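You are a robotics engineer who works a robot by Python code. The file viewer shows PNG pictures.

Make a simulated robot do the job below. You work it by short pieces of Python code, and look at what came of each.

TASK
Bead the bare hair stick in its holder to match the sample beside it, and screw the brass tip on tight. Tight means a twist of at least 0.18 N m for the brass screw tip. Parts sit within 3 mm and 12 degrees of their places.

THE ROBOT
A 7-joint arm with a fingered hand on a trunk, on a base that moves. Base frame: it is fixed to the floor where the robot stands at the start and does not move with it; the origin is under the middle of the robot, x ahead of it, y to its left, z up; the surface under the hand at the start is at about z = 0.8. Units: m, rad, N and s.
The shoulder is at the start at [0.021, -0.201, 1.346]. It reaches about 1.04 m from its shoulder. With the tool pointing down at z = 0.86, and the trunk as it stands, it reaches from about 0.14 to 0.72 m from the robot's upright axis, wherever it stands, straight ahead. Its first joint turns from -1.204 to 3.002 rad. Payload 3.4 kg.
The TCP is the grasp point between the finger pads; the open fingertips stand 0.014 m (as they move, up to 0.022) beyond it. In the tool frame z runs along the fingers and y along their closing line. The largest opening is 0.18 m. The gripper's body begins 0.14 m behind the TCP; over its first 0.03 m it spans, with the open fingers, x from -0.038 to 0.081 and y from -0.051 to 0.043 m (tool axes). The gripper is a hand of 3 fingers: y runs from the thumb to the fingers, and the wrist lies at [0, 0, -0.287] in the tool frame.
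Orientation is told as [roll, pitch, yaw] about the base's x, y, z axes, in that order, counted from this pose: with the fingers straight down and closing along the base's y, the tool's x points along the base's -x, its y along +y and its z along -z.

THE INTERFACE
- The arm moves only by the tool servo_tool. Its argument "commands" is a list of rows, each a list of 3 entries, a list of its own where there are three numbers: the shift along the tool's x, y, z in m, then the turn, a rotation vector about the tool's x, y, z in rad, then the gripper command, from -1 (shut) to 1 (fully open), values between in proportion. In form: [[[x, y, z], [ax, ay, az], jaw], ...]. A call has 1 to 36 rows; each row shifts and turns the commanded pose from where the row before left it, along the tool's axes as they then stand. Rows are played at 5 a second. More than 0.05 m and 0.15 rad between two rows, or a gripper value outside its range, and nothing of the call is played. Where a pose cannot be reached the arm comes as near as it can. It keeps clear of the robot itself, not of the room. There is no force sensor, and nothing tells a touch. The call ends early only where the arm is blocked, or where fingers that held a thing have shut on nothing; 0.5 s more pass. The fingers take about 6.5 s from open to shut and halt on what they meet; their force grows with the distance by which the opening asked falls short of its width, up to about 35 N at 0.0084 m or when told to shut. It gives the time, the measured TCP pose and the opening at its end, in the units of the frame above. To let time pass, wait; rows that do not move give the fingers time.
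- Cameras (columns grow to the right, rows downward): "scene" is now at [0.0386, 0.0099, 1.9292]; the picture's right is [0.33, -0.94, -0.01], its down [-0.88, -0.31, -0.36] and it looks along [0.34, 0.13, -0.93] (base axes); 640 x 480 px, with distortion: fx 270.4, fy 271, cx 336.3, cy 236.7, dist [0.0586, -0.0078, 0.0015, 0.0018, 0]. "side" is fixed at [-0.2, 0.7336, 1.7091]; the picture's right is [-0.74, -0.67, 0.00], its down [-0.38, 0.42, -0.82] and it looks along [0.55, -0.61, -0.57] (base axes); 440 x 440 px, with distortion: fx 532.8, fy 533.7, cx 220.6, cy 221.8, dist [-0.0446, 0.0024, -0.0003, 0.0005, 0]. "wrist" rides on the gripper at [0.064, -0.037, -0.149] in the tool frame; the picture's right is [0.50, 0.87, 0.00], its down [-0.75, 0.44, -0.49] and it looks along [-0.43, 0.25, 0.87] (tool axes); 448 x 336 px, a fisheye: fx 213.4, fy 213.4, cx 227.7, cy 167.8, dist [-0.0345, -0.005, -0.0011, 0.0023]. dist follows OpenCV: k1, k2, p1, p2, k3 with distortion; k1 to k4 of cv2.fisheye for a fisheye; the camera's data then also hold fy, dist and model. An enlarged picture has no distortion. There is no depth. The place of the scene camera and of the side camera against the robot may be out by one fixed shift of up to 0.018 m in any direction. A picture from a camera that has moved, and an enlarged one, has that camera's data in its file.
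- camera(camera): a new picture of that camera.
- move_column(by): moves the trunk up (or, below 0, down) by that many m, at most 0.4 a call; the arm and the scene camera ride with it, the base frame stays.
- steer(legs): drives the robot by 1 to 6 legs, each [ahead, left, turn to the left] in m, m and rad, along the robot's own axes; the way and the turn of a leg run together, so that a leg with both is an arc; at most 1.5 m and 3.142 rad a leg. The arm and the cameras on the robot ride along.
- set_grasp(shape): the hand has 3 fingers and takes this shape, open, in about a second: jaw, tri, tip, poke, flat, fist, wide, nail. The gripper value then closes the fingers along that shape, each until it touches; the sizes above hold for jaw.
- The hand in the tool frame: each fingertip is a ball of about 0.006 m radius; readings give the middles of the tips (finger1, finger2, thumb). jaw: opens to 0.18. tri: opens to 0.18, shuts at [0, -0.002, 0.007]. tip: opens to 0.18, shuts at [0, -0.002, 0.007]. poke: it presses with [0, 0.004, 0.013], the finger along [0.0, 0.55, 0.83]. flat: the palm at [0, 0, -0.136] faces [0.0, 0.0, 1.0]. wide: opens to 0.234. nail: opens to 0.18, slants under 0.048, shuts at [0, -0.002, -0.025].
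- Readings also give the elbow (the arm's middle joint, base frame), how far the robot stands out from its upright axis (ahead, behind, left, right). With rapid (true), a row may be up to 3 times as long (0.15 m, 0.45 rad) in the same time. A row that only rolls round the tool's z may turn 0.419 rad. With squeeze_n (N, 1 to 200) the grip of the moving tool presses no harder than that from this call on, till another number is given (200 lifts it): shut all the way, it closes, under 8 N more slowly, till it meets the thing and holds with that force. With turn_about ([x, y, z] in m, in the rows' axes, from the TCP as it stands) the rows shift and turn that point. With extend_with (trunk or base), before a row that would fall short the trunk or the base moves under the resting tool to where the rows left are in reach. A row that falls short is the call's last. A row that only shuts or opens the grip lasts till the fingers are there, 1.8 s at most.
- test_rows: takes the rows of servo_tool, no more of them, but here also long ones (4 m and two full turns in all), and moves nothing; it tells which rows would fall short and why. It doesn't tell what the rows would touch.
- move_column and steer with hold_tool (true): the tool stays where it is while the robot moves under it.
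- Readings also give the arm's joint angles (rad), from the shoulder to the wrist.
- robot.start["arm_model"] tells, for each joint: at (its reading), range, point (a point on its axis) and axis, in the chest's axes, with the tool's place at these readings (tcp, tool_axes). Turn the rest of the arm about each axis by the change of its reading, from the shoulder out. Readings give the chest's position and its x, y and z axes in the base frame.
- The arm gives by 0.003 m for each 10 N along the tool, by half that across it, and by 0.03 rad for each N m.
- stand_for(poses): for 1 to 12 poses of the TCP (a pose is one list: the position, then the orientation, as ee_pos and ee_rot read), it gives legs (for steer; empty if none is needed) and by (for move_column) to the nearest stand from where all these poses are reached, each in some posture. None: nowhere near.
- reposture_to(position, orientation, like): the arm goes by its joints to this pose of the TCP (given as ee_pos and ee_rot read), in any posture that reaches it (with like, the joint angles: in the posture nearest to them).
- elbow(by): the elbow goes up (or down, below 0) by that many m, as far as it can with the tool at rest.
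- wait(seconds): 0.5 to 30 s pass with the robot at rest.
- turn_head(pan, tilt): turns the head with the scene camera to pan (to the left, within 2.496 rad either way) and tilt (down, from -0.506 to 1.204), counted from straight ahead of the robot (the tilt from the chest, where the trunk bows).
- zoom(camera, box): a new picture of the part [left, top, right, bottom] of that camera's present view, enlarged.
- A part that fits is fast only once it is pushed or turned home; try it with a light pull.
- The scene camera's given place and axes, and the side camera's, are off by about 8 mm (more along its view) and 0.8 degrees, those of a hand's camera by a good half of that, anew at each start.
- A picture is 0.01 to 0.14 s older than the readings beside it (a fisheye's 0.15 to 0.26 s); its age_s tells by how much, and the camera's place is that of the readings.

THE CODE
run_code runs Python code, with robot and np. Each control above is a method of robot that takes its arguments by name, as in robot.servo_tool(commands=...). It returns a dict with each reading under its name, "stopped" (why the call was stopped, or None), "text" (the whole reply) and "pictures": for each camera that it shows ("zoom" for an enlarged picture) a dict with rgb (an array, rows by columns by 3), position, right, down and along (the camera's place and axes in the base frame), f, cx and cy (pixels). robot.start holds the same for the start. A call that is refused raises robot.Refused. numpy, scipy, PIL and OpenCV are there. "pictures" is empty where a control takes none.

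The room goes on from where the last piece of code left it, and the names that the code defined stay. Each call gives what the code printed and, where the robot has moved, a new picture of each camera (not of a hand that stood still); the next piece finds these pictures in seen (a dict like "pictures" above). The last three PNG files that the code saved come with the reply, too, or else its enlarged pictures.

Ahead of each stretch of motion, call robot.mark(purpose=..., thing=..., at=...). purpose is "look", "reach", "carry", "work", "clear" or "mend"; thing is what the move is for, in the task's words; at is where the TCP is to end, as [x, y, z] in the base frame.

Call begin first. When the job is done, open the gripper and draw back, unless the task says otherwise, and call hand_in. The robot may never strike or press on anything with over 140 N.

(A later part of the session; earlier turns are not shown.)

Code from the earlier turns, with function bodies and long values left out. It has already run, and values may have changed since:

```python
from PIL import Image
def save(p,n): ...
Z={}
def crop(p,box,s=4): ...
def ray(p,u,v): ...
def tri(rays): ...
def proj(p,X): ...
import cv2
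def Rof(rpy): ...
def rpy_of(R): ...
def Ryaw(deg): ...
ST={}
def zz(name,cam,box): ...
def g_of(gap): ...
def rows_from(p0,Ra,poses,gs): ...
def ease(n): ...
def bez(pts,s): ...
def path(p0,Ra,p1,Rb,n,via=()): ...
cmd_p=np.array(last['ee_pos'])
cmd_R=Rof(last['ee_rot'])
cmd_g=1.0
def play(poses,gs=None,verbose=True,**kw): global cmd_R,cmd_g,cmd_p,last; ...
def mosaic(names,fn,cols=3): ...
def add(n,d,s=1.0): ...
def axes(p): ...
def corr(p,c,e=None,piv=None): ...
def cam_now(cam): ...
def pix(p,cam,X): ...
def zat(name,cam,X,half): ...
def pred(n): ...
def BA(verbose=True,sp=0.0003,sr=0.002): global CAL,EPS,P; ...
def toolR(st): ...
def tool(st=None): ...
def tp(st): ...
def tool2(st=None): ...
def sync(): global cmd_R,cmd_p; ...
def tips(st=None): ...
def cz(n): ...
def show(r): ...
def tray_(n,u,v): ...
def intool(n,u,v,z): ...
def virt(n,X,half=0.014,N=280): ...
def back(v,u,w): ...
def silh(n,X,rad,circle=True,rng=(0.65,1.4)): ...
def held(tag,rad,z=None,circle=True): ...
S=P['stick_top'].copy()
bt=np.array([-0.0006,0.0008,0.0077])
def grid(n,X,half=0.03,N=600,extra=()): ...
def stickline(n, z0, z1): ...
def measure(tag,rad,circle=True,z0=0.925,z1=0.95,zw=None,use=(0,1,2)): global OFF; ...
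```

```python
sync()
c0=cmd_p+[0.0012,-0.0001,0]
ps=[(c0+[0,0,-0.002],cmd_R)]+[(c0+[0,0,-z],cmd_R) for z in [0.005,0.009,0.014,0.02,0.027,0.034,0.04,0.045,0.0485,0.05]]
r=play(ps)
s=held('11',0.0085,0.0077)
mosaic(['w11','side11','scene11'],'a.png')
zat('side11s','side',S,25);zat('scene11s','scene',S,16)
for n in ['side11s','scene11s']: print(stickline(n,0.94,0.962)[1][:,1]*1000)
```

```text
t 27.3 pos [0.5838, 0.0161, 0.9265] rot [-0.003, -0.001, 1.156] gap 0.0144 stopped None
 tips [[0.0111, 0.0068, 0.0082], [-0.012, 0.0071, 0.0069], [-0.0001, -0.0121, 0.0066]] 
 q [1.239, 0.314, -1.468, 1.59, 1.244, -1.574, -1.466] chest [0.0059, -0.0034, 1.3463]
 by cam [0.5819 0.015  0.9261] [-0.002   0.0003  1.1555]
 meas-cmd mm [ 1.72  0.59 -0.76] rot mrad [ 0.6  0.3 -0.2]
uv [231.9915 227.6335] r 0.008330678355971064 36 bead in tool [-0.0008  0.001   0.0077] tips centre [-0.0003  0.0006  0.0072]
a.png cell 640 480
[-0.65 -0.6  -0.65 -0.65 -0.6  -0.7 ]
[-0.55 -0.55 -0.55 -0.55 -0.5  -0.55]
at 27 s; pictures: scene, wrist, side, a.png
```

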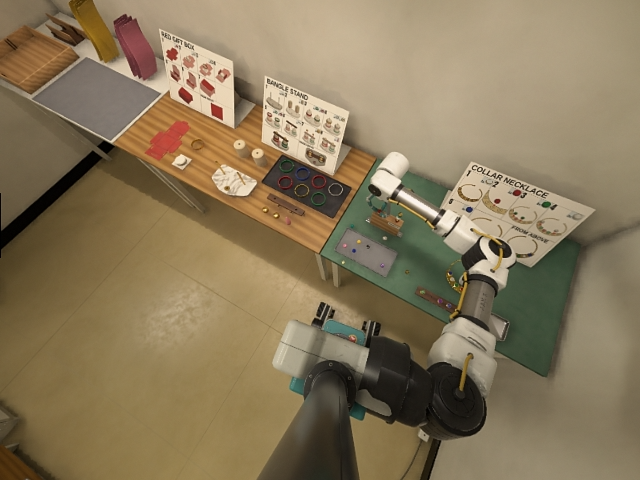

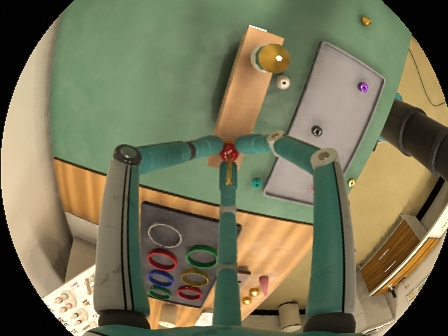

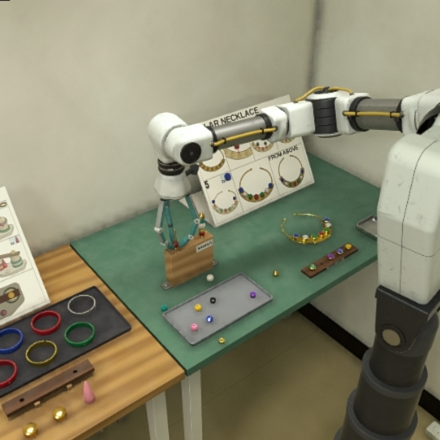

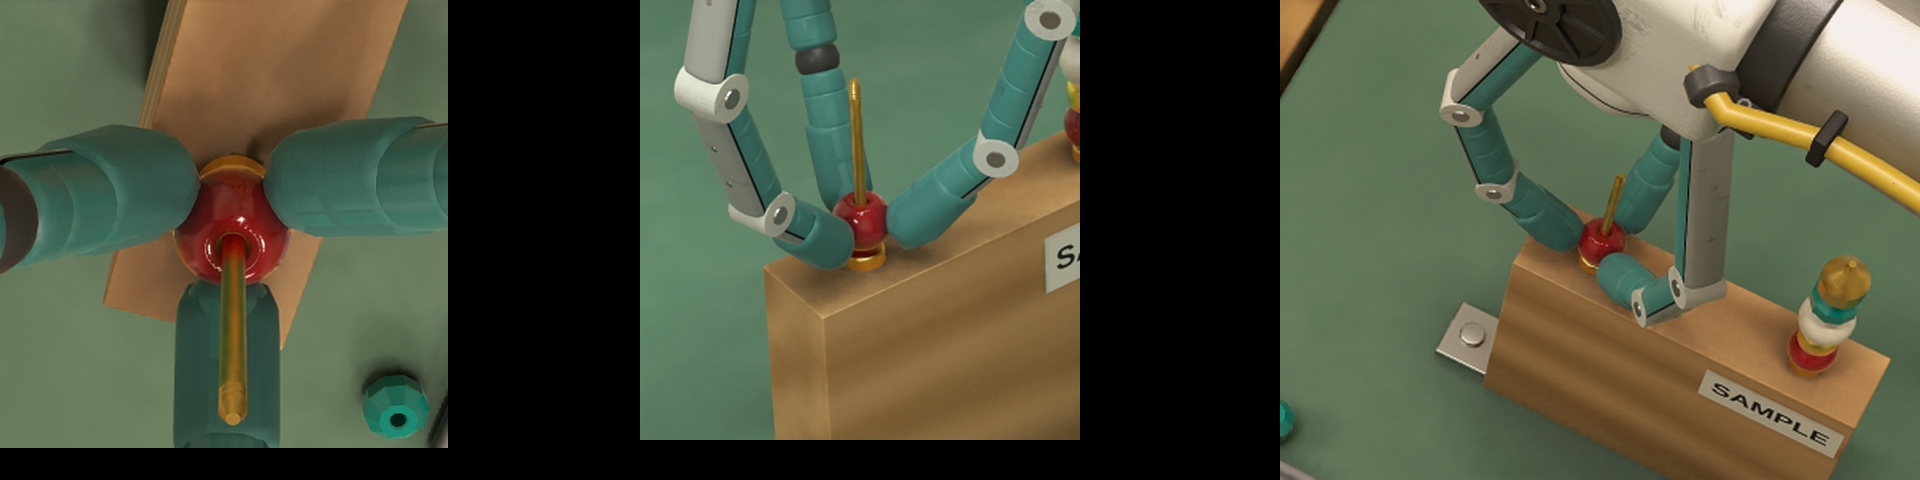

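```python
sync()
G=P['gold'].copy()
robot.mark(purpose='clear',thing='red bead',at=[float(cmd_p[0]),float(cmd_p[1]),1.0])
c0=cmd_p.copy()
ps=[(c0,cmd_R)]+[(c0+[0,0,z],cmd_R) for z in [0.004,0.014,0.03,0.05,0.07]]
r=play(ps,g_of(0.027),verbose=False)
robot.mark(purpose='reach',thing='gold bead',at=[float(G[0]),float(G[1]),0.8144])
tg=np.array([G[0],G[1],0.834])
r=play(path(cmd_p,cmd_R,tg,Ryaw(20),20,via=[cmd_p+[-0.04,0.015,0.02],tg+[0.02,-0.01,0.16],tg+[0,0,0.06]]))
def free(tag,X,rad,circle=True):
    zat('w'+tag,'wrist',X,37);zat('side'+tag,'side',X,25)
    s=silh('w'+tag,X,rad,circle);p,R=tool2()
    o,d=ray(cz('w'+tag),*s['uv']);Y=o+d*(X[2]-o[2])/d[2]
    print('uv',s['uv'],'pred',proj(cz('w'+tag),X),'r',s['r'],s['n'],'world',Y,'in tool',R.T@(Y-p))
    mosaic(['w'+tag,'side'+tag,s['im']],'a.png');return Y
Y=free('12',G,0.0073,False)
zat('side12s','side',S-[0,0,0.02],25);zat('scene12s','scene',S,16);mosaic(['side12s','scene12s'],'b.png')
for n in ['side12s','scene12s']: print(stickline(n,0.935,0.962)[1][:,1]*1000)
```

```text
t 34.2 pos [0.3551, 0.0979, 0.8361] rot [0.003, 0.002, 0.355] gap 0.0271 stopped None
 tips [[0.0173, 0.0106, 0.0066], [-0.017, 0.0099, 0.0067], [-0.0002, -0.0187, 0.0075]] 
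 q [0.949, 0.255, -1.637, 2.012, 0.927, -1.632, -0.166] chest [0.0047, -0.0029, 1.345]
 by cam [0.3543 0.0968 0.8352] [0.0013 0.0004 0.3537]
 meas-cmd mm [-2.31  1.57  1.66] rot mrad [1.6 1.9 5.3]
uv [226.5219 234.3691] pred [224.0791 226.8428] r 0.006541734058399422 86 world [0.3575 0.0971 0.8048] in tool [-0.0026 -0.0013  0.0309]
a.png cell 448 448
b.png cell 640 480
[-0.55 -0.55 -0.6  -0.6  -0.6  -0.6  -0.55]
[-0.55 -0.55 -0.55 -0.5  -0.55 -0.55 -0.5 ]
at 34 s; pictures: scene, wrist, side, a.png, b.png
```

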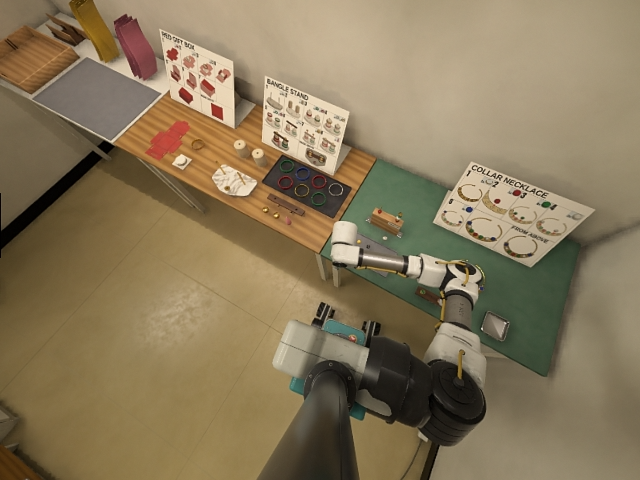

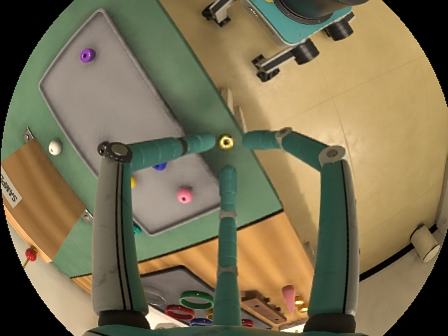

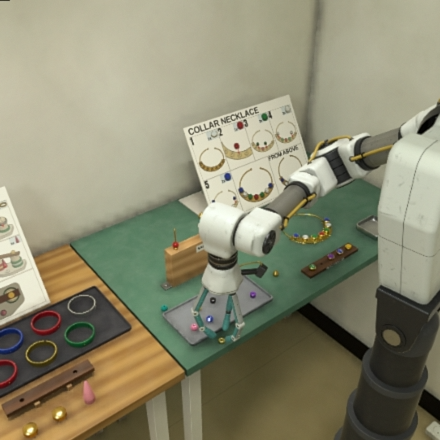

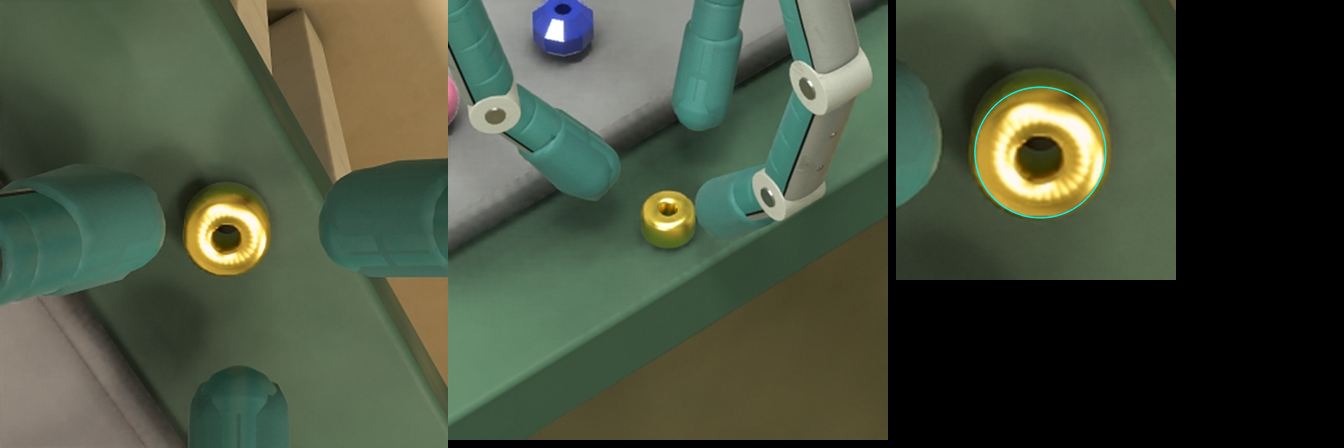

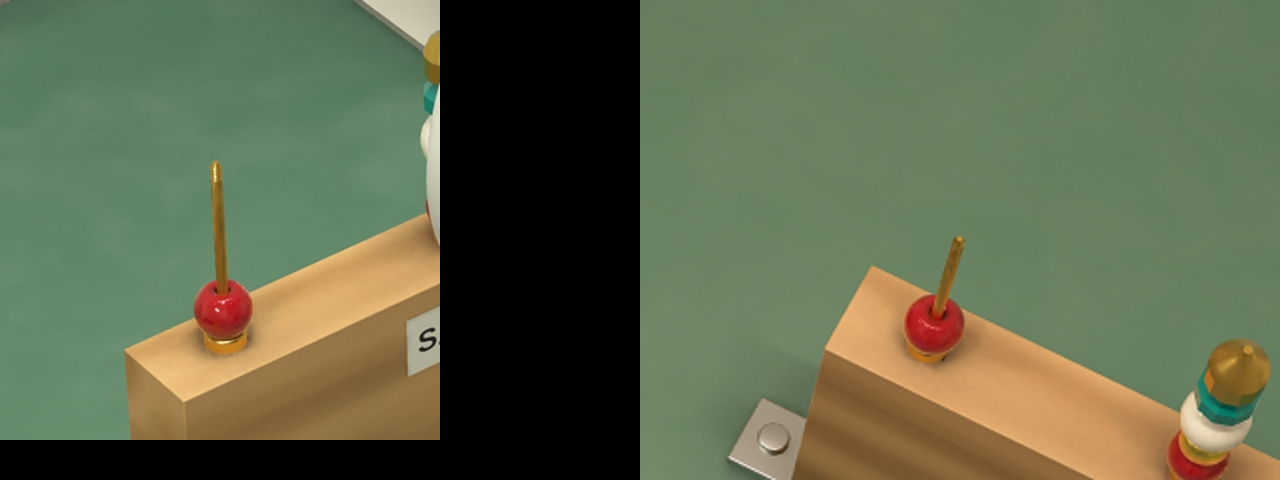

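```python
def onz(n,u,v,z):
    o,d=ray(cz(n),u,v);return o+d*(z-o[2])/d[2]
Y=onz('w12',227,229,G[2]);print(Y)
sync()
r=play(path(cmd_p,cmd_R,[Y[0],Y[1],0.8152],Ryaw(20),5))
Y=free('13',G,0.0073,False)
mosaic([crop(Z['w13'],(100,100,350,350),3),crop(Z['side13'],(95,95,345,345),3)],'b.png');pred('side13')
```

```text
[0.3569 0.0964 0.8048]
t 35.5 pos [0.3569, 0.0949, 0.8168] rot [-0.006, 0.003, 0.345] gap 0.0271 stopped None
 tips [[0.0173, 0.0106, 0.0066], [-0.017, 0.0099, 0.0067], [-0.0002, -0.0187, 0.0075]] 
 q [0.93, 0.257, -1.658, 1.972, 0.899, -1.602, -0.18] chest [0.0046, -0.0029, 1.345]
 by cam [0.3577 0.0938 0.8155] [-0.0045  0.0039  0.3449]
 meas-cmd mm [ 0.38 -2.05  0.94] rot mrad [-6.1  1.5 -4.1]
uv [220.2488 232.6235] pred [218.7773 225.7067] r 0.006465017293185417 85 world [0.3576 0.0968 0.8048] in tool [-0.0011  0.0023  0.0113]
a.png cell 448 448
b.png cell 750 750
side13 f 4666.2 {'blue': (115.4, 25.0), 'gold': (220.2, 219.2), 'F0': (270.8, 251.3), 'F1': (147.8, 211.1), 'F2': (249.8, 154.6)}
at 36 s; pictures: scene, wrist, side, a.png, b.png
```

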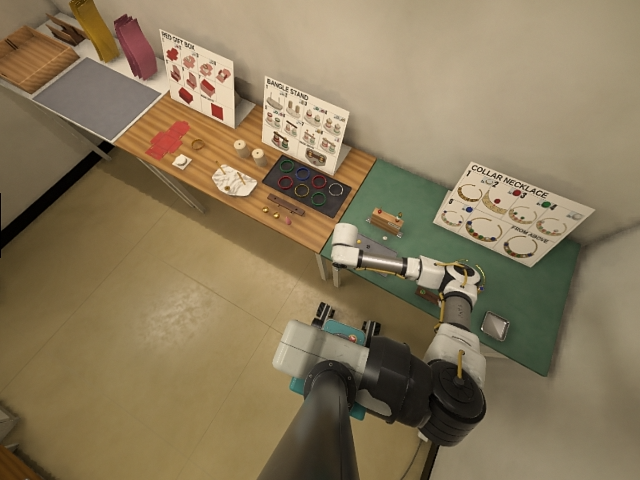

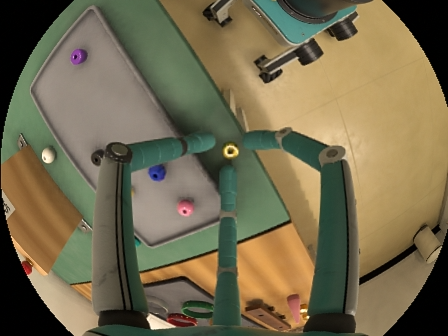

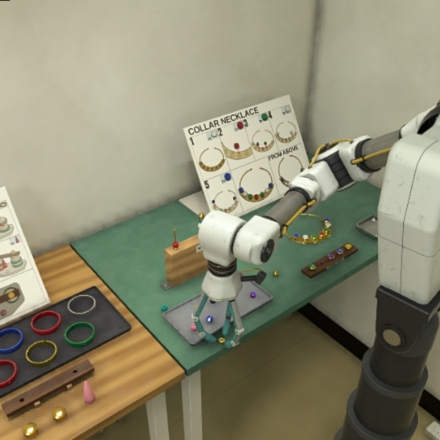

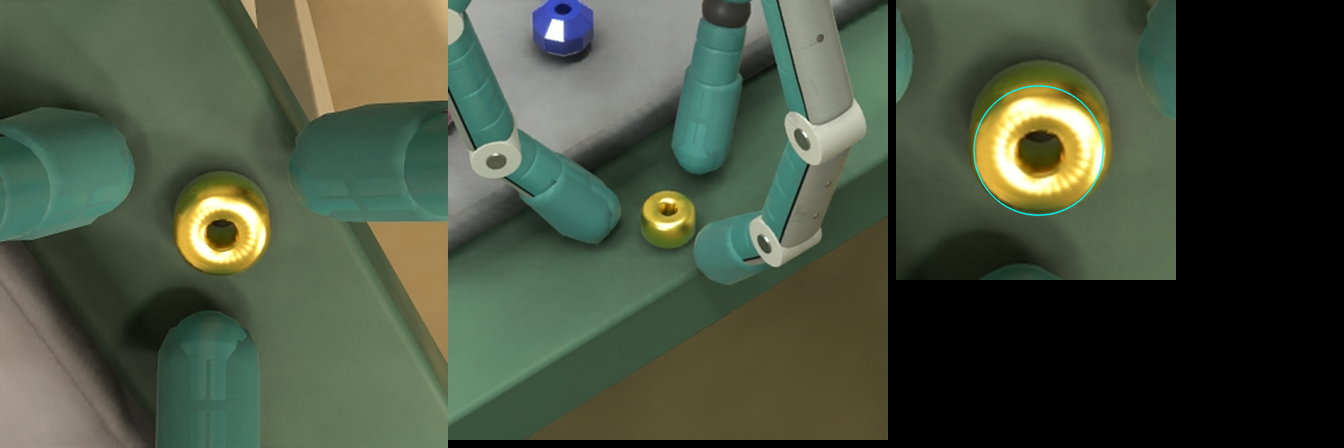

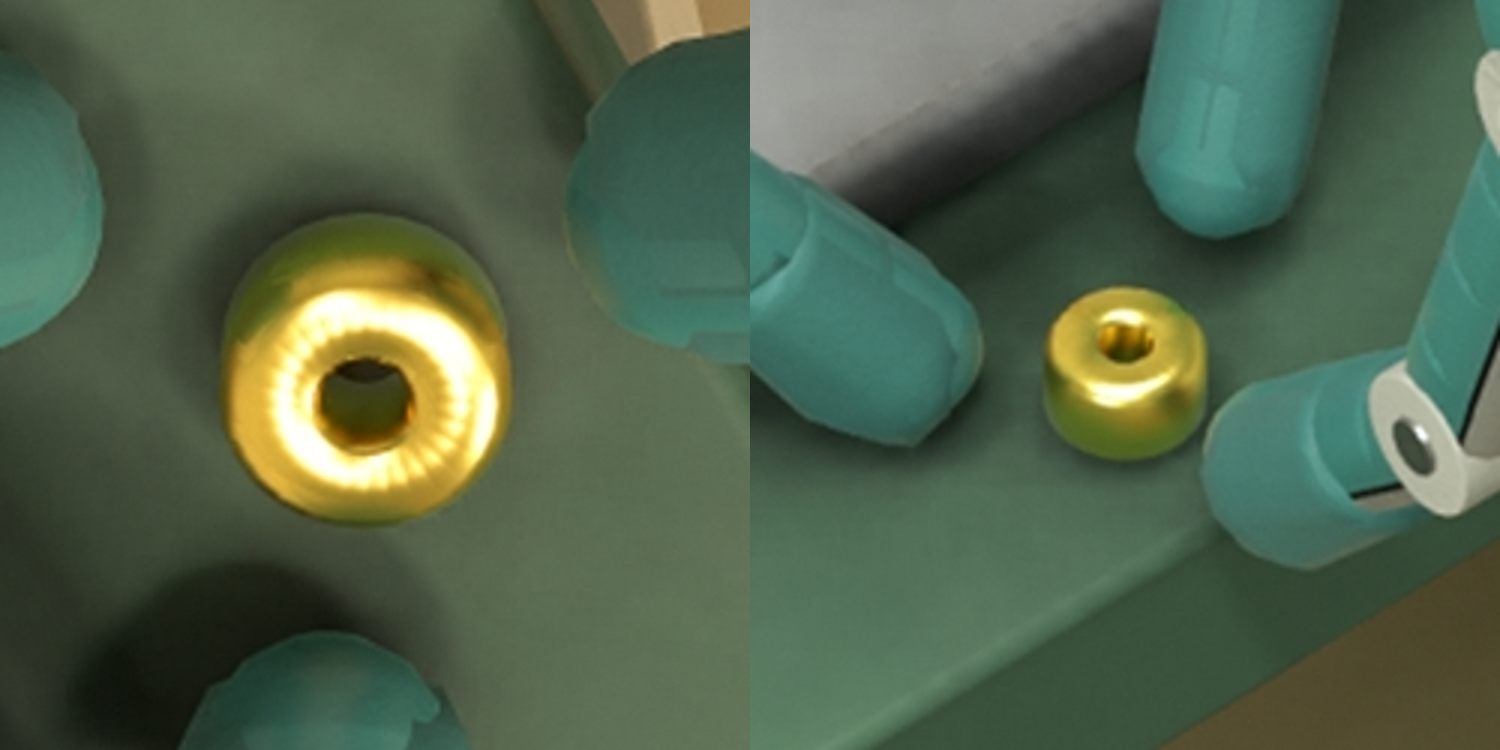

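```python
Y=onz('w13',222.2,222.8,G[2]);sync();print(Y,cmd_R.T@(Y-cmd_p))
def grab(Y,z,sq=5):
    sync();tg=np.array([Y[0],Y[1],z])-cmd_R@np.array([-0.0002,0.0003,0])
    tg[:2]-=(cmd_R@np.array([0,0,0.0068]))[:2]
    ps=path(cmd_p,cmd_R,tg,cmd_R,2);ps+=[ps[-1]]*4
    return play(ps,[cmd_g]*3+[-1]*3,squeeze_n=sq)
r=grab(Y,0.8142)
p,R=tool2();zt=p[2]-G[2]
s=held('14',0.0073,zt,False)
mosaic([crop(Z['w14'],(100,100,350,350),3),crop(Z['side14'],(95,95,345,345),3)],'b.png')
```

```text
[0.3563 0.0957 0.8048] [0.0004 0.0017 0.0114]
t 38.1 pos [0.3558, 0.0971, 0.8128] rot [-0.004, 0.001, 0.345] gap 0.0084 stopped None
 tips [[0.0148, 0.0081, 0.0067], [-0.0082, 0.0027, 0.006], [-0.0003, -0.0049, 0.0069]] 
 q [0.927, 0.251, -1.662, 1.967, 0.894, -1.599, -0.178] chest [0.0043, -0.003, 1.345]
 by cam [0.3568 0.0955 0.8133] [-0.0032  0.0006  0.3442]
 meas-cmd mm [ 0.03  0.86 -1.13] rot mrad [ 2.5 -2.  -0.4]
uv [212.0642 223.7827] r 0.007463136007990624 63 bead in tool [0.0017 0.0017 0.0083] tips centre [0.0021 0.002  0.0065]
b.png cell 750 750
at 38 s; pictures: scene, wrist, side, b.png
```

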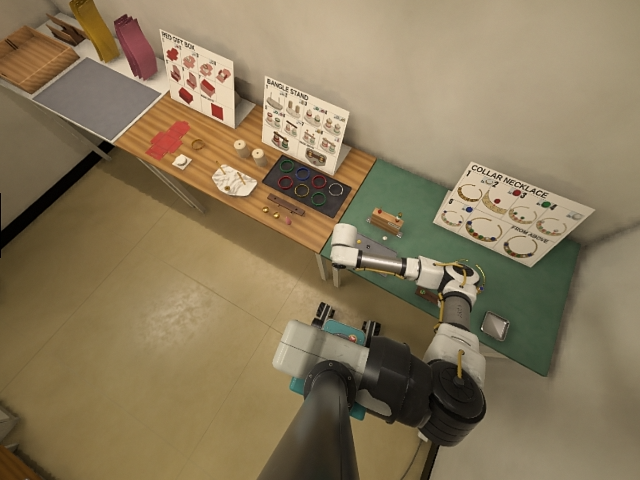

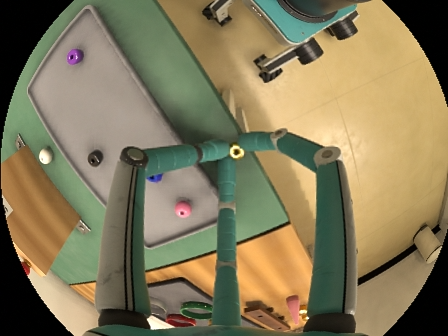

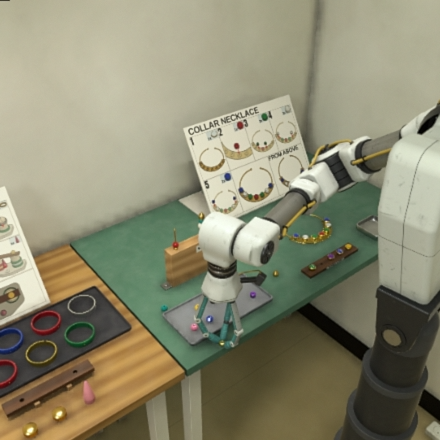

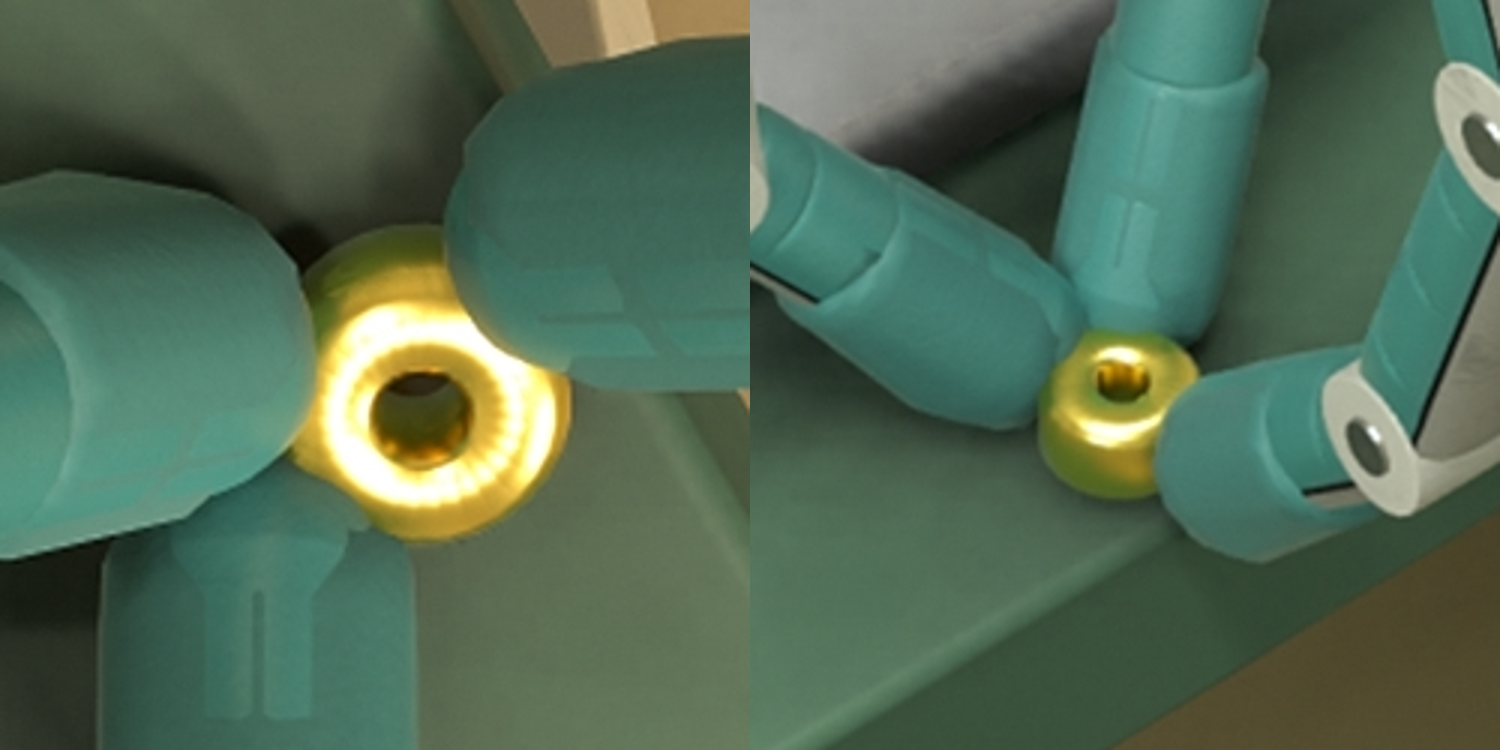

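```python
Y=onz('w14',100+428/3,100+383/3,G[2]);sync();print(Y,cmd_R.T@(Y-cmd_p))
robot.mark(purpose='mend',thing='gold bead',at=[float(Y[0]),float(Y[1]),0.815])
tg=np.array([Y[0],Y[1],0.8152])
ps=[(cmd_p+[0,0,0.0005],cmd_R)]+path(cmd_p+[0,0,0.001],cmd_R,tg,cmd_R,3)
r=play(ps,g_of(0.026))
G2=Y.copy()
Y=free('15',G2,0.0073,False)
mosaic([crop(Z['w15'],(100,100,350,350),3),crop(Z['side15'],(95,95,345,345),3)],'b.png');pred('side15')
```

```text
[0.3512 0.1006 0.8048] [0.0034 0.0058 0.0083]
t 40.4 pos [0.3524, 0.1012, 0.8143] rot [-0.006, 0.003, 0.345] gap 0.0257 stopped None
 tips [[0.0157, 0.0086, 0.007], [-0.017, 0.0101, 0.0074], [0.0001, -0.019, 0.0072]] 
 q [0.925, 0.241, -1.662, 1.972, 0.894, -1.609, -0.166] chest [0.0046, -0.0029, 1.345]
 by cam [0.3518 0.0995 0.8154] [-0.0046 -0.0001  0.3454]
 meas-cmd mm [ 0.93 -0.2  -0.33] rot mrad [-1.8  0.1  0.6]
uv [205.5752 221.5833] pred [220.9908 225.0684] r 0.007227458471994765 79 world [0.3525 0.0987 0.8048] in tool [ 0.0001 -0.0016  0.0101]
a.png cell 448 448
b.png cell 750 750
side15 f 4658.7 {'blue': (110.9, 3.7), 'gold': (215.5, 197.5), 'F0': (262.6, 250.5), 'F1': (141.9, 218.6), 'F2': (246.0, 157.9)}
at 40 s; pictures: scene, wrist, side, a.png, b.png
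```

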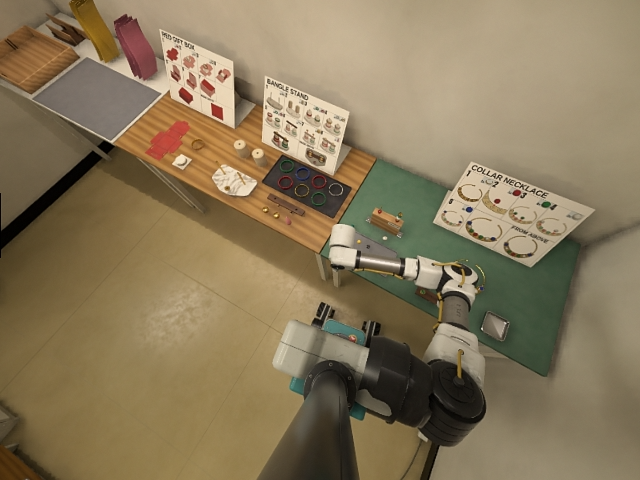

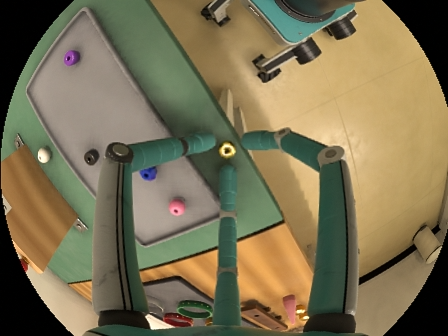

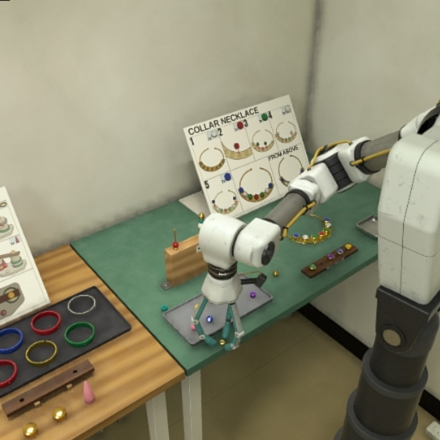

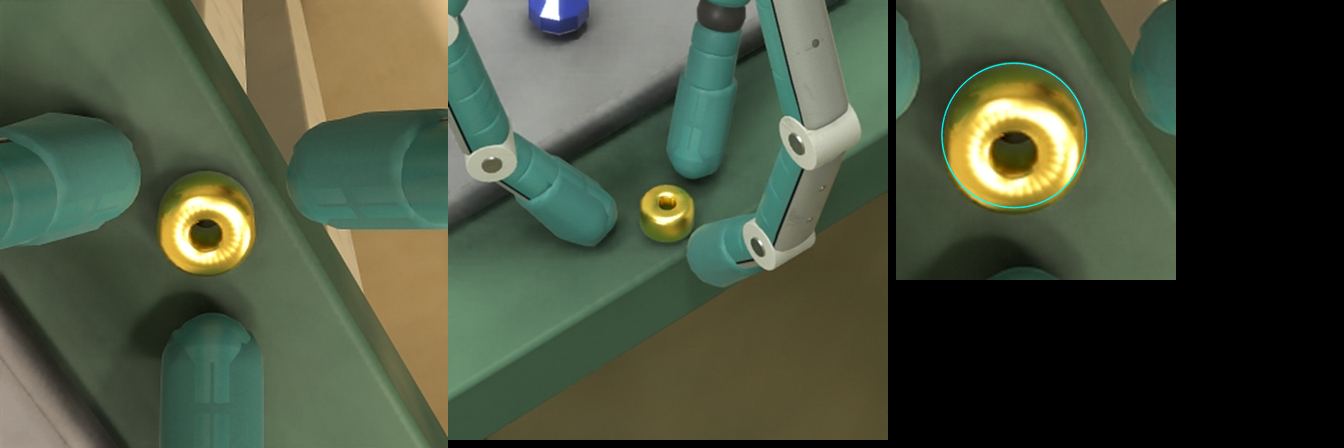

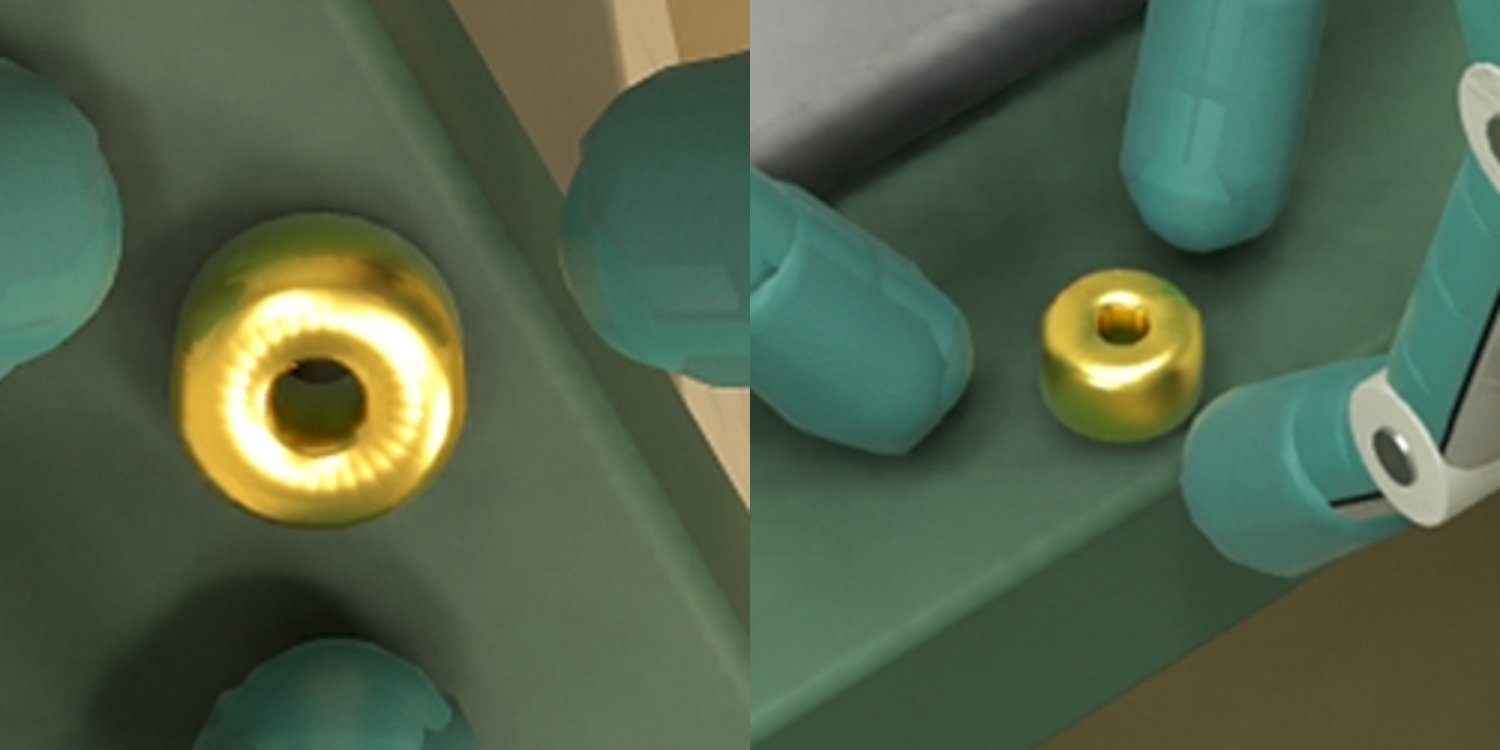

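```python
Y=onz('w15',206.5,223.3,G[2]);sync();print(Y,cmd_R.T@(Y-cmd_p))
r=grab(Y,cmd_p[2]+0.0002)
p,R=tool2();zt=p[2]-G[2]
s=held('16',0.0073,zt,False)
mosaic([crop(Z['w16'],(100,100,350,350),3),crop(Z['side16'],(95,95,345,345),3)],'b.png')
```

```text
[0.3526 0.099  0.8048] [-0.     -0.0014  0.0101]
t 42.5 pos [0.3522, 0.0993, 0.8193] rot [-0.004, 0.001, 0.345] gap 0.0095 stopped None
 tips [[0.008, 0.0045, 0.0059], [-0.007, 0.0032, 0.0061], [0.0004, -0.006, 0.0063]] 
 q [0.927, 0.244, -1.658, 1.979, 0.895, -1.611, -0.166] chest [0.0047, -0.0032, 1.3452]
 by cam [0.3521 0.0985 0.8174] [-0.0057 -0.0001  0.3467]
 meas-cmd mm [-0.36  0.21  3.28] rot mrad [ 0.8 -0.8  0.7]
uv [222.9718 212.9886] r 0.007696332053247833 62 bead in tool [-0.001   0.0016  0.0136] tips centre [0.0005 0.0006 0.0061]
b.png cell 750 750
at 43 s; pictures: scene, wrist, side, b.png
```

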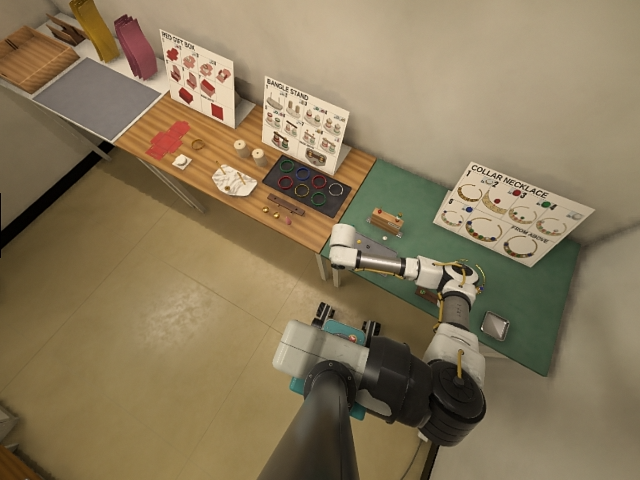

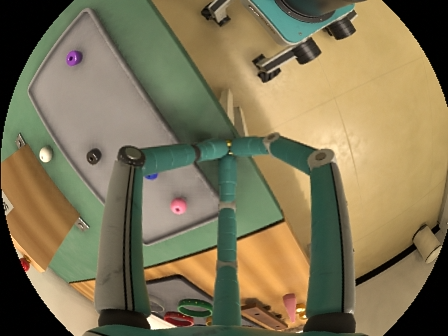

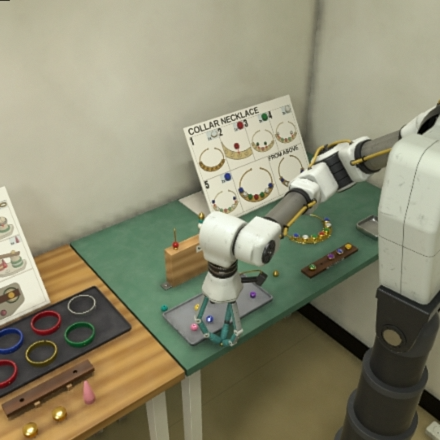

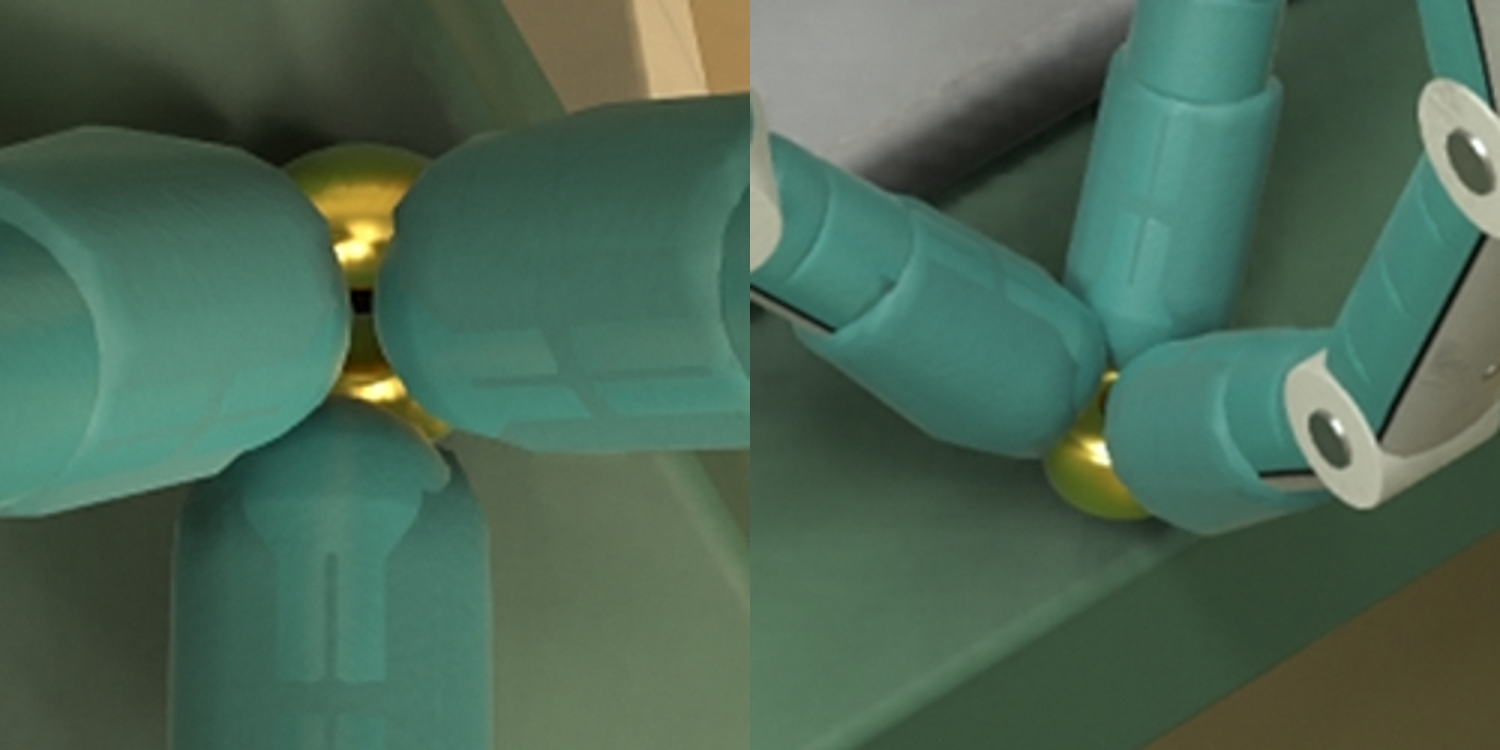

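```python
sync()
robot.mark(purpose='mend',thing='gold bead',at=[float(cmd_p[0]),float(cmd_p[1]),0.855])
c0=cmd_p.copy()
r=play([(c0+[0,0,z],cmd_R) for z in [0.001,0.005,0.014,0.026,0.035,0.038]],g_of(0.04),verbose=False)
last=robot.set_grasp(shape='nail');print(last['text']);cmd_g=1.0
r=play([(cmd_p.copy(),cmd_R)]*3,g_of(0.025))
zat('side17','side',cmd_p+[0,0,0.02],55);zat('w17','wrist',G2,45);mosaic(['side17','w17'],'a.png')
```

```text
time: 45.6
ee_pos: [0.3539, 0.0999, 0.8541]
ee_rot: [-0.006, 0.003, 0.345]
finger_gap: 0.1802
shape: nail
fingertips: [[0.0838, 0.0488, 0.0084], [-0.0826, 0.048, 0.0086], [-0.0008, -0.0955, 0.008]]
joint angles: [0.963, 0.244, -1.613, 2.04, 0.953, -1.676, -0.138]
elbow: [0.3323, -0.2617, 1.1273]
trunk travel left (down, up): [-0.452, 0.091]
robot x, y, heading: [0.0027, 0.0016, -0.001]
stands out: [0.424, 0.256, 0.239, 0.329]
chest position: [0.0048, -0.0034, 1.3454]
chest axes: [[1.0, 0.0, -0.0069], [0.0, 1.0, 0.0021], [0.0069, -0.0021, 1.0]]
head pan, tilt: [0.339, 1.201]
t 48.6 pos [0.3539, 0.0998, 0.8541] rot [-0.006, 0.003, 0.345] gap 0.0253 stopped None
 tips [[0.0175, 0.009, -0.0247], [-0.0162, 0.0087, -0.0255], [0.0005, -0.0188, -0.0248]] 
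 q [0.963, 0.244, -1.613, 2.04, 0.953, -1.676, -0.138] chest [0.0048, -0.0034, 1.3454]
 by cam [0.352  0.0993 0.8538] [-0.0057  0.0026  0.3454]
 meas-cmd mm [ 0.8   0.65 -2.39] rot mrad [-1.7  1.9 -0.7]
a.png cell 448 448
at 49 s; pictures: scene, wrist, side, a.png
```

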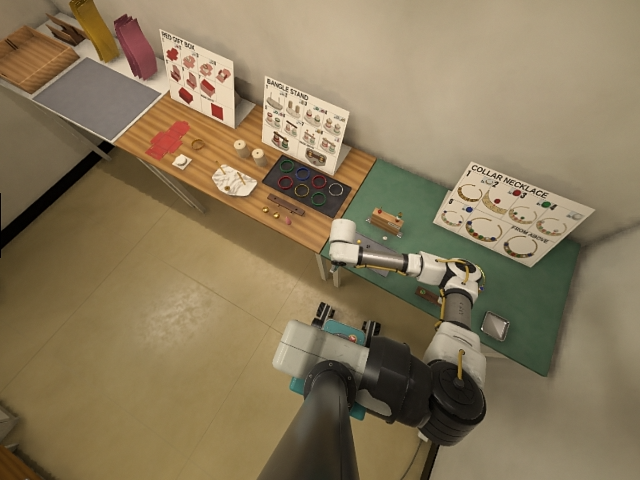

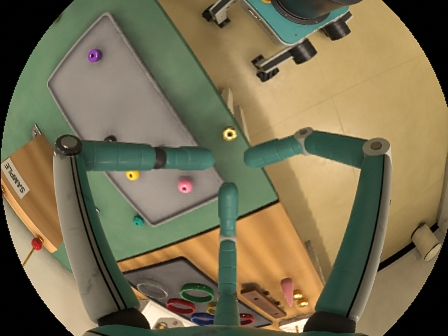

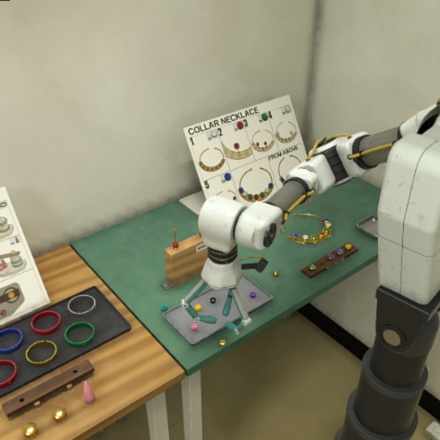

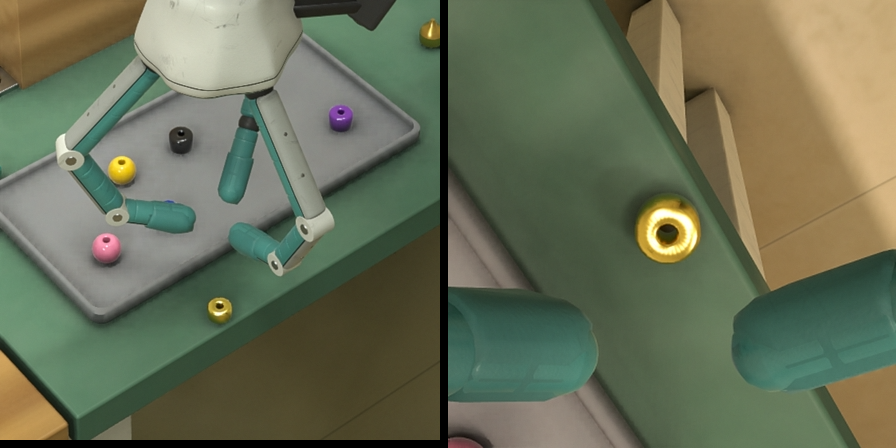

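```python
p,R=tool2()
def onfinger(n,u,v,ang,off):
    o,d=ray(cz(n),u,v);p,R=tool2(ST[n]);o,d=R.T@(o-p),R.T@d
    e=np.array([np.cos(np.radians(ang)),np.sin(np.radians(ang)),0]);nn=np.cross([0,0,1],e)
    if nn@o<0: nn=-nn
    X=o+d*(off-nn@o)/(nn@d);return X@e,X[2]
print(onfinger('side17',117,217,150,0.008),onfinger('side17',70,160,150,0.009),onfinger('side17',185,220,150,0))
zat('side17b','side',tips()[1]+[0.008,0.01,0],22);zat('side17c','side',G2+[0.02,0,0],35);zat('w17b','wrist',G2+[0.025,0.01,0],55)
mosaic([crop(Z['side17b'],(0,0,440,440),2)],'a.png')
ims=[]
for n in ['side17c','w17b']:
    im=np.asarray(crop(Z[n],(0,0,440,440),2)).copy()
    for ang in (50,290,170):
        for rr in (0.02,0.03,0.04,0.05,0.06):
            u=proj(cz(n),[G2[0]+rr*np.cos(np.radians(ang)),G2[1]+rr*np.sin(np.radians(ang)),0.808])*2
            cv2.circle(im,(int(u[0]),int(u[1])),3,(255,0,0),-1)
    ims.append(Image.fromarray(im))
mosaic(ims,'b.png')
print(onz('w17',220.5,229,G[2]))
print('rim corner',tri([ray(cz('side_c'),20,343),ray(cz('scene_a'),63,268)]))
```

```text
(np.float64(0.05549859333702138), np.float64(-0.04013759963386876)) (np.float64(0.07897101160250292), np.float64(-0.08618254024564487)) (np.float64(0.017949668606829075), np.float64(-0.024508593569427473))
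a.png cell 880 880
b.png cell 880 880
[0.3516 0.0995 0.8048]
rim corner (array([0.3976, 0.1494, 0.8086]), [np.float64(5.661466869424006e-06), np.float64(5.661466869440441e-06)])
at 49 s; pictures: a.png, b.png
```

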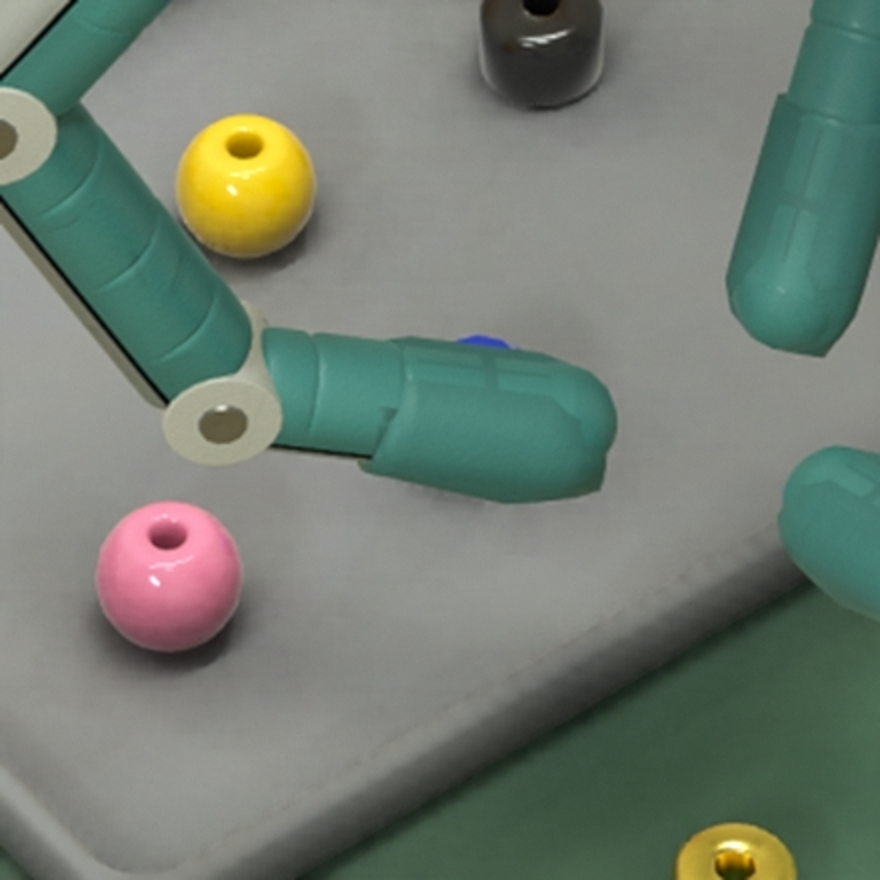

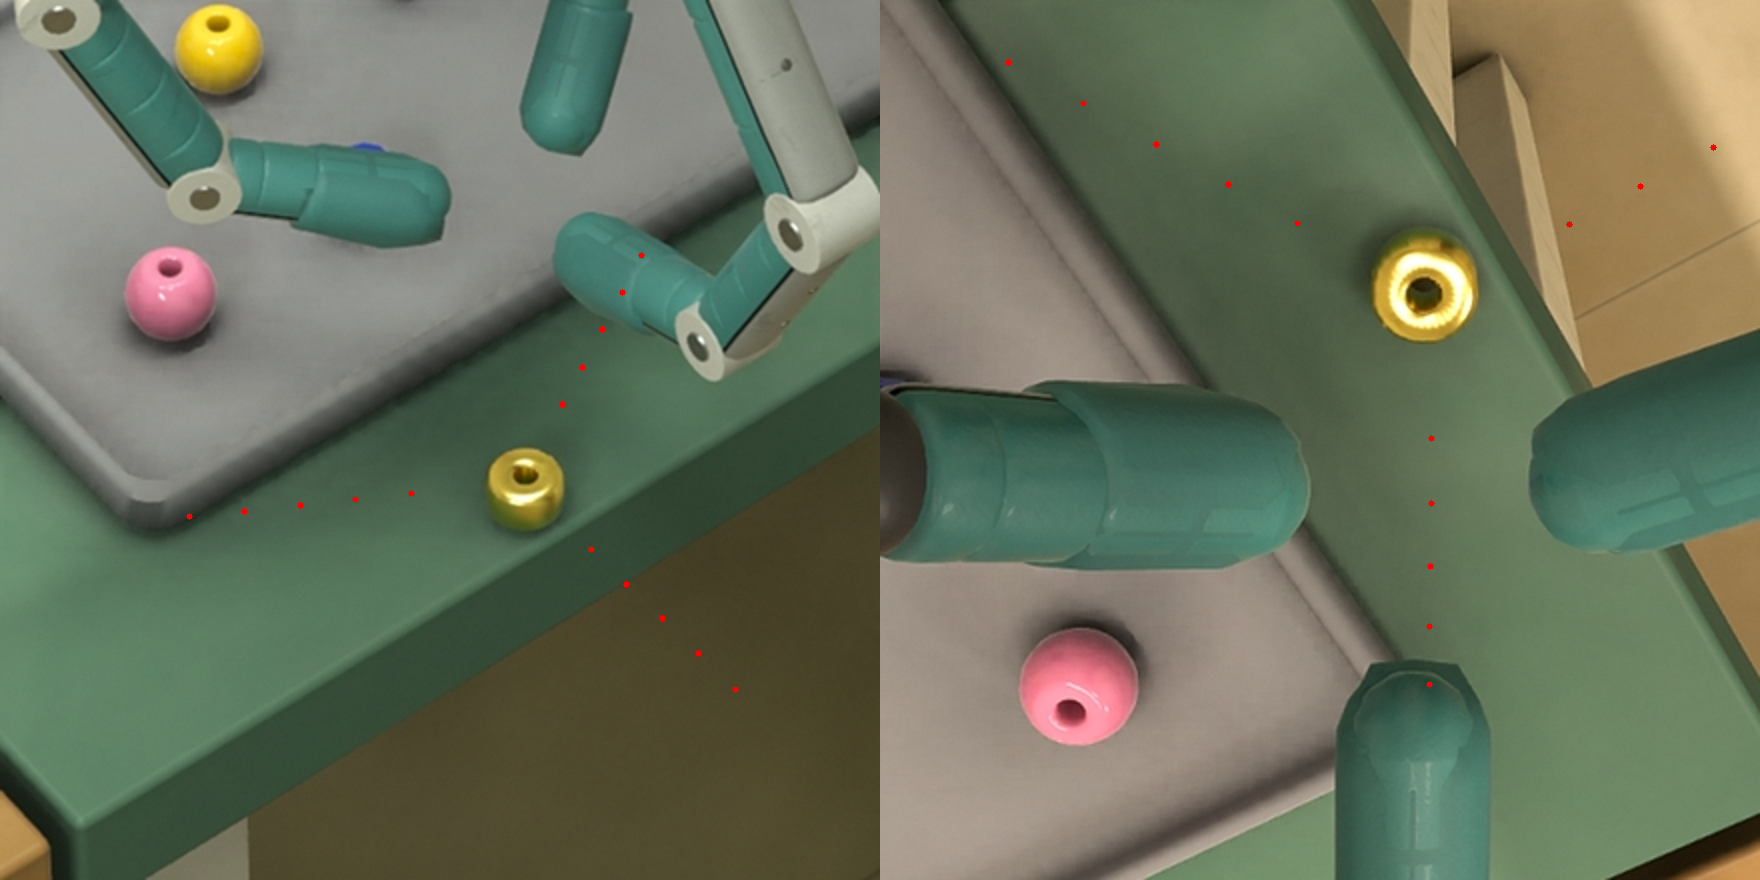

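```python
G2=onz('w17',220.5,229,G[2])
e1=onz('w17b',(1490-880)/2,132.5,0.80);e2=onz('w17b',(1332-880)/2,15,0.80);e3=onz('side17c',100/2,815/2,0.80);e4=onz('side17c',800/2,392/2,0.80)
print(e1,e2,e3,e4)
t=(e3-e4)/np.linalg.norm(e3-e4);nn=np.cross(t,[0,0,1]);print(nn,[(G2-e)@nn for e in (e1,e2,e3,e4)])
print('nail corner',onfinger('side17b',602/2,490/2,150,0.004),'sleeve bottom',onfinger('side17b',520/2,502/2,150,0.005),last['fingertips'][1])
X1=tri([ray(cz('side17b'),301,245),ray(cz('w17b'),(1459-880)/2,665/2)]);p,R=tool2();print(R.T@(X1[0]-p),X1[1])
print(tri([ray(cz('side17c'),525/2,489/2),ray(cz('w17'),220.5,229)]))
```

```text
[0.3441 0.104  0.8   ] [0.3403 0.0674 0.8   ] [0.3594 0.1998 0.8   ] [0.3326 0.0444 0.8   ]
[ 0.9855 -0.1697  0.    ] [np.float64(0.008094330645371161), np.float64(0.005686571447881197), np.float64(0.009306489834300786), np.float64(0.009306489834300786)]
nail corner (np.float64(0.014079495314209746), np.float64(-0.019578133005520137)) sleeve bottom (np.float64(0.02317468648080656), np.float64(-0.020044776768673334)) [-0.0162, 0.0087, -0.0255]
[-0.0099  0.0108 -0.0198] [np.float64(0.00016469183799545096), np.float64(0.00016469183799544873)]
(array([0.3514, 0.0993, 0.8051]), [np.float64(5.1103125063776496e-05), np.float64(5.110312506371473e-05)])
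at 49 s; pictures: none, as the robot has not moved
```

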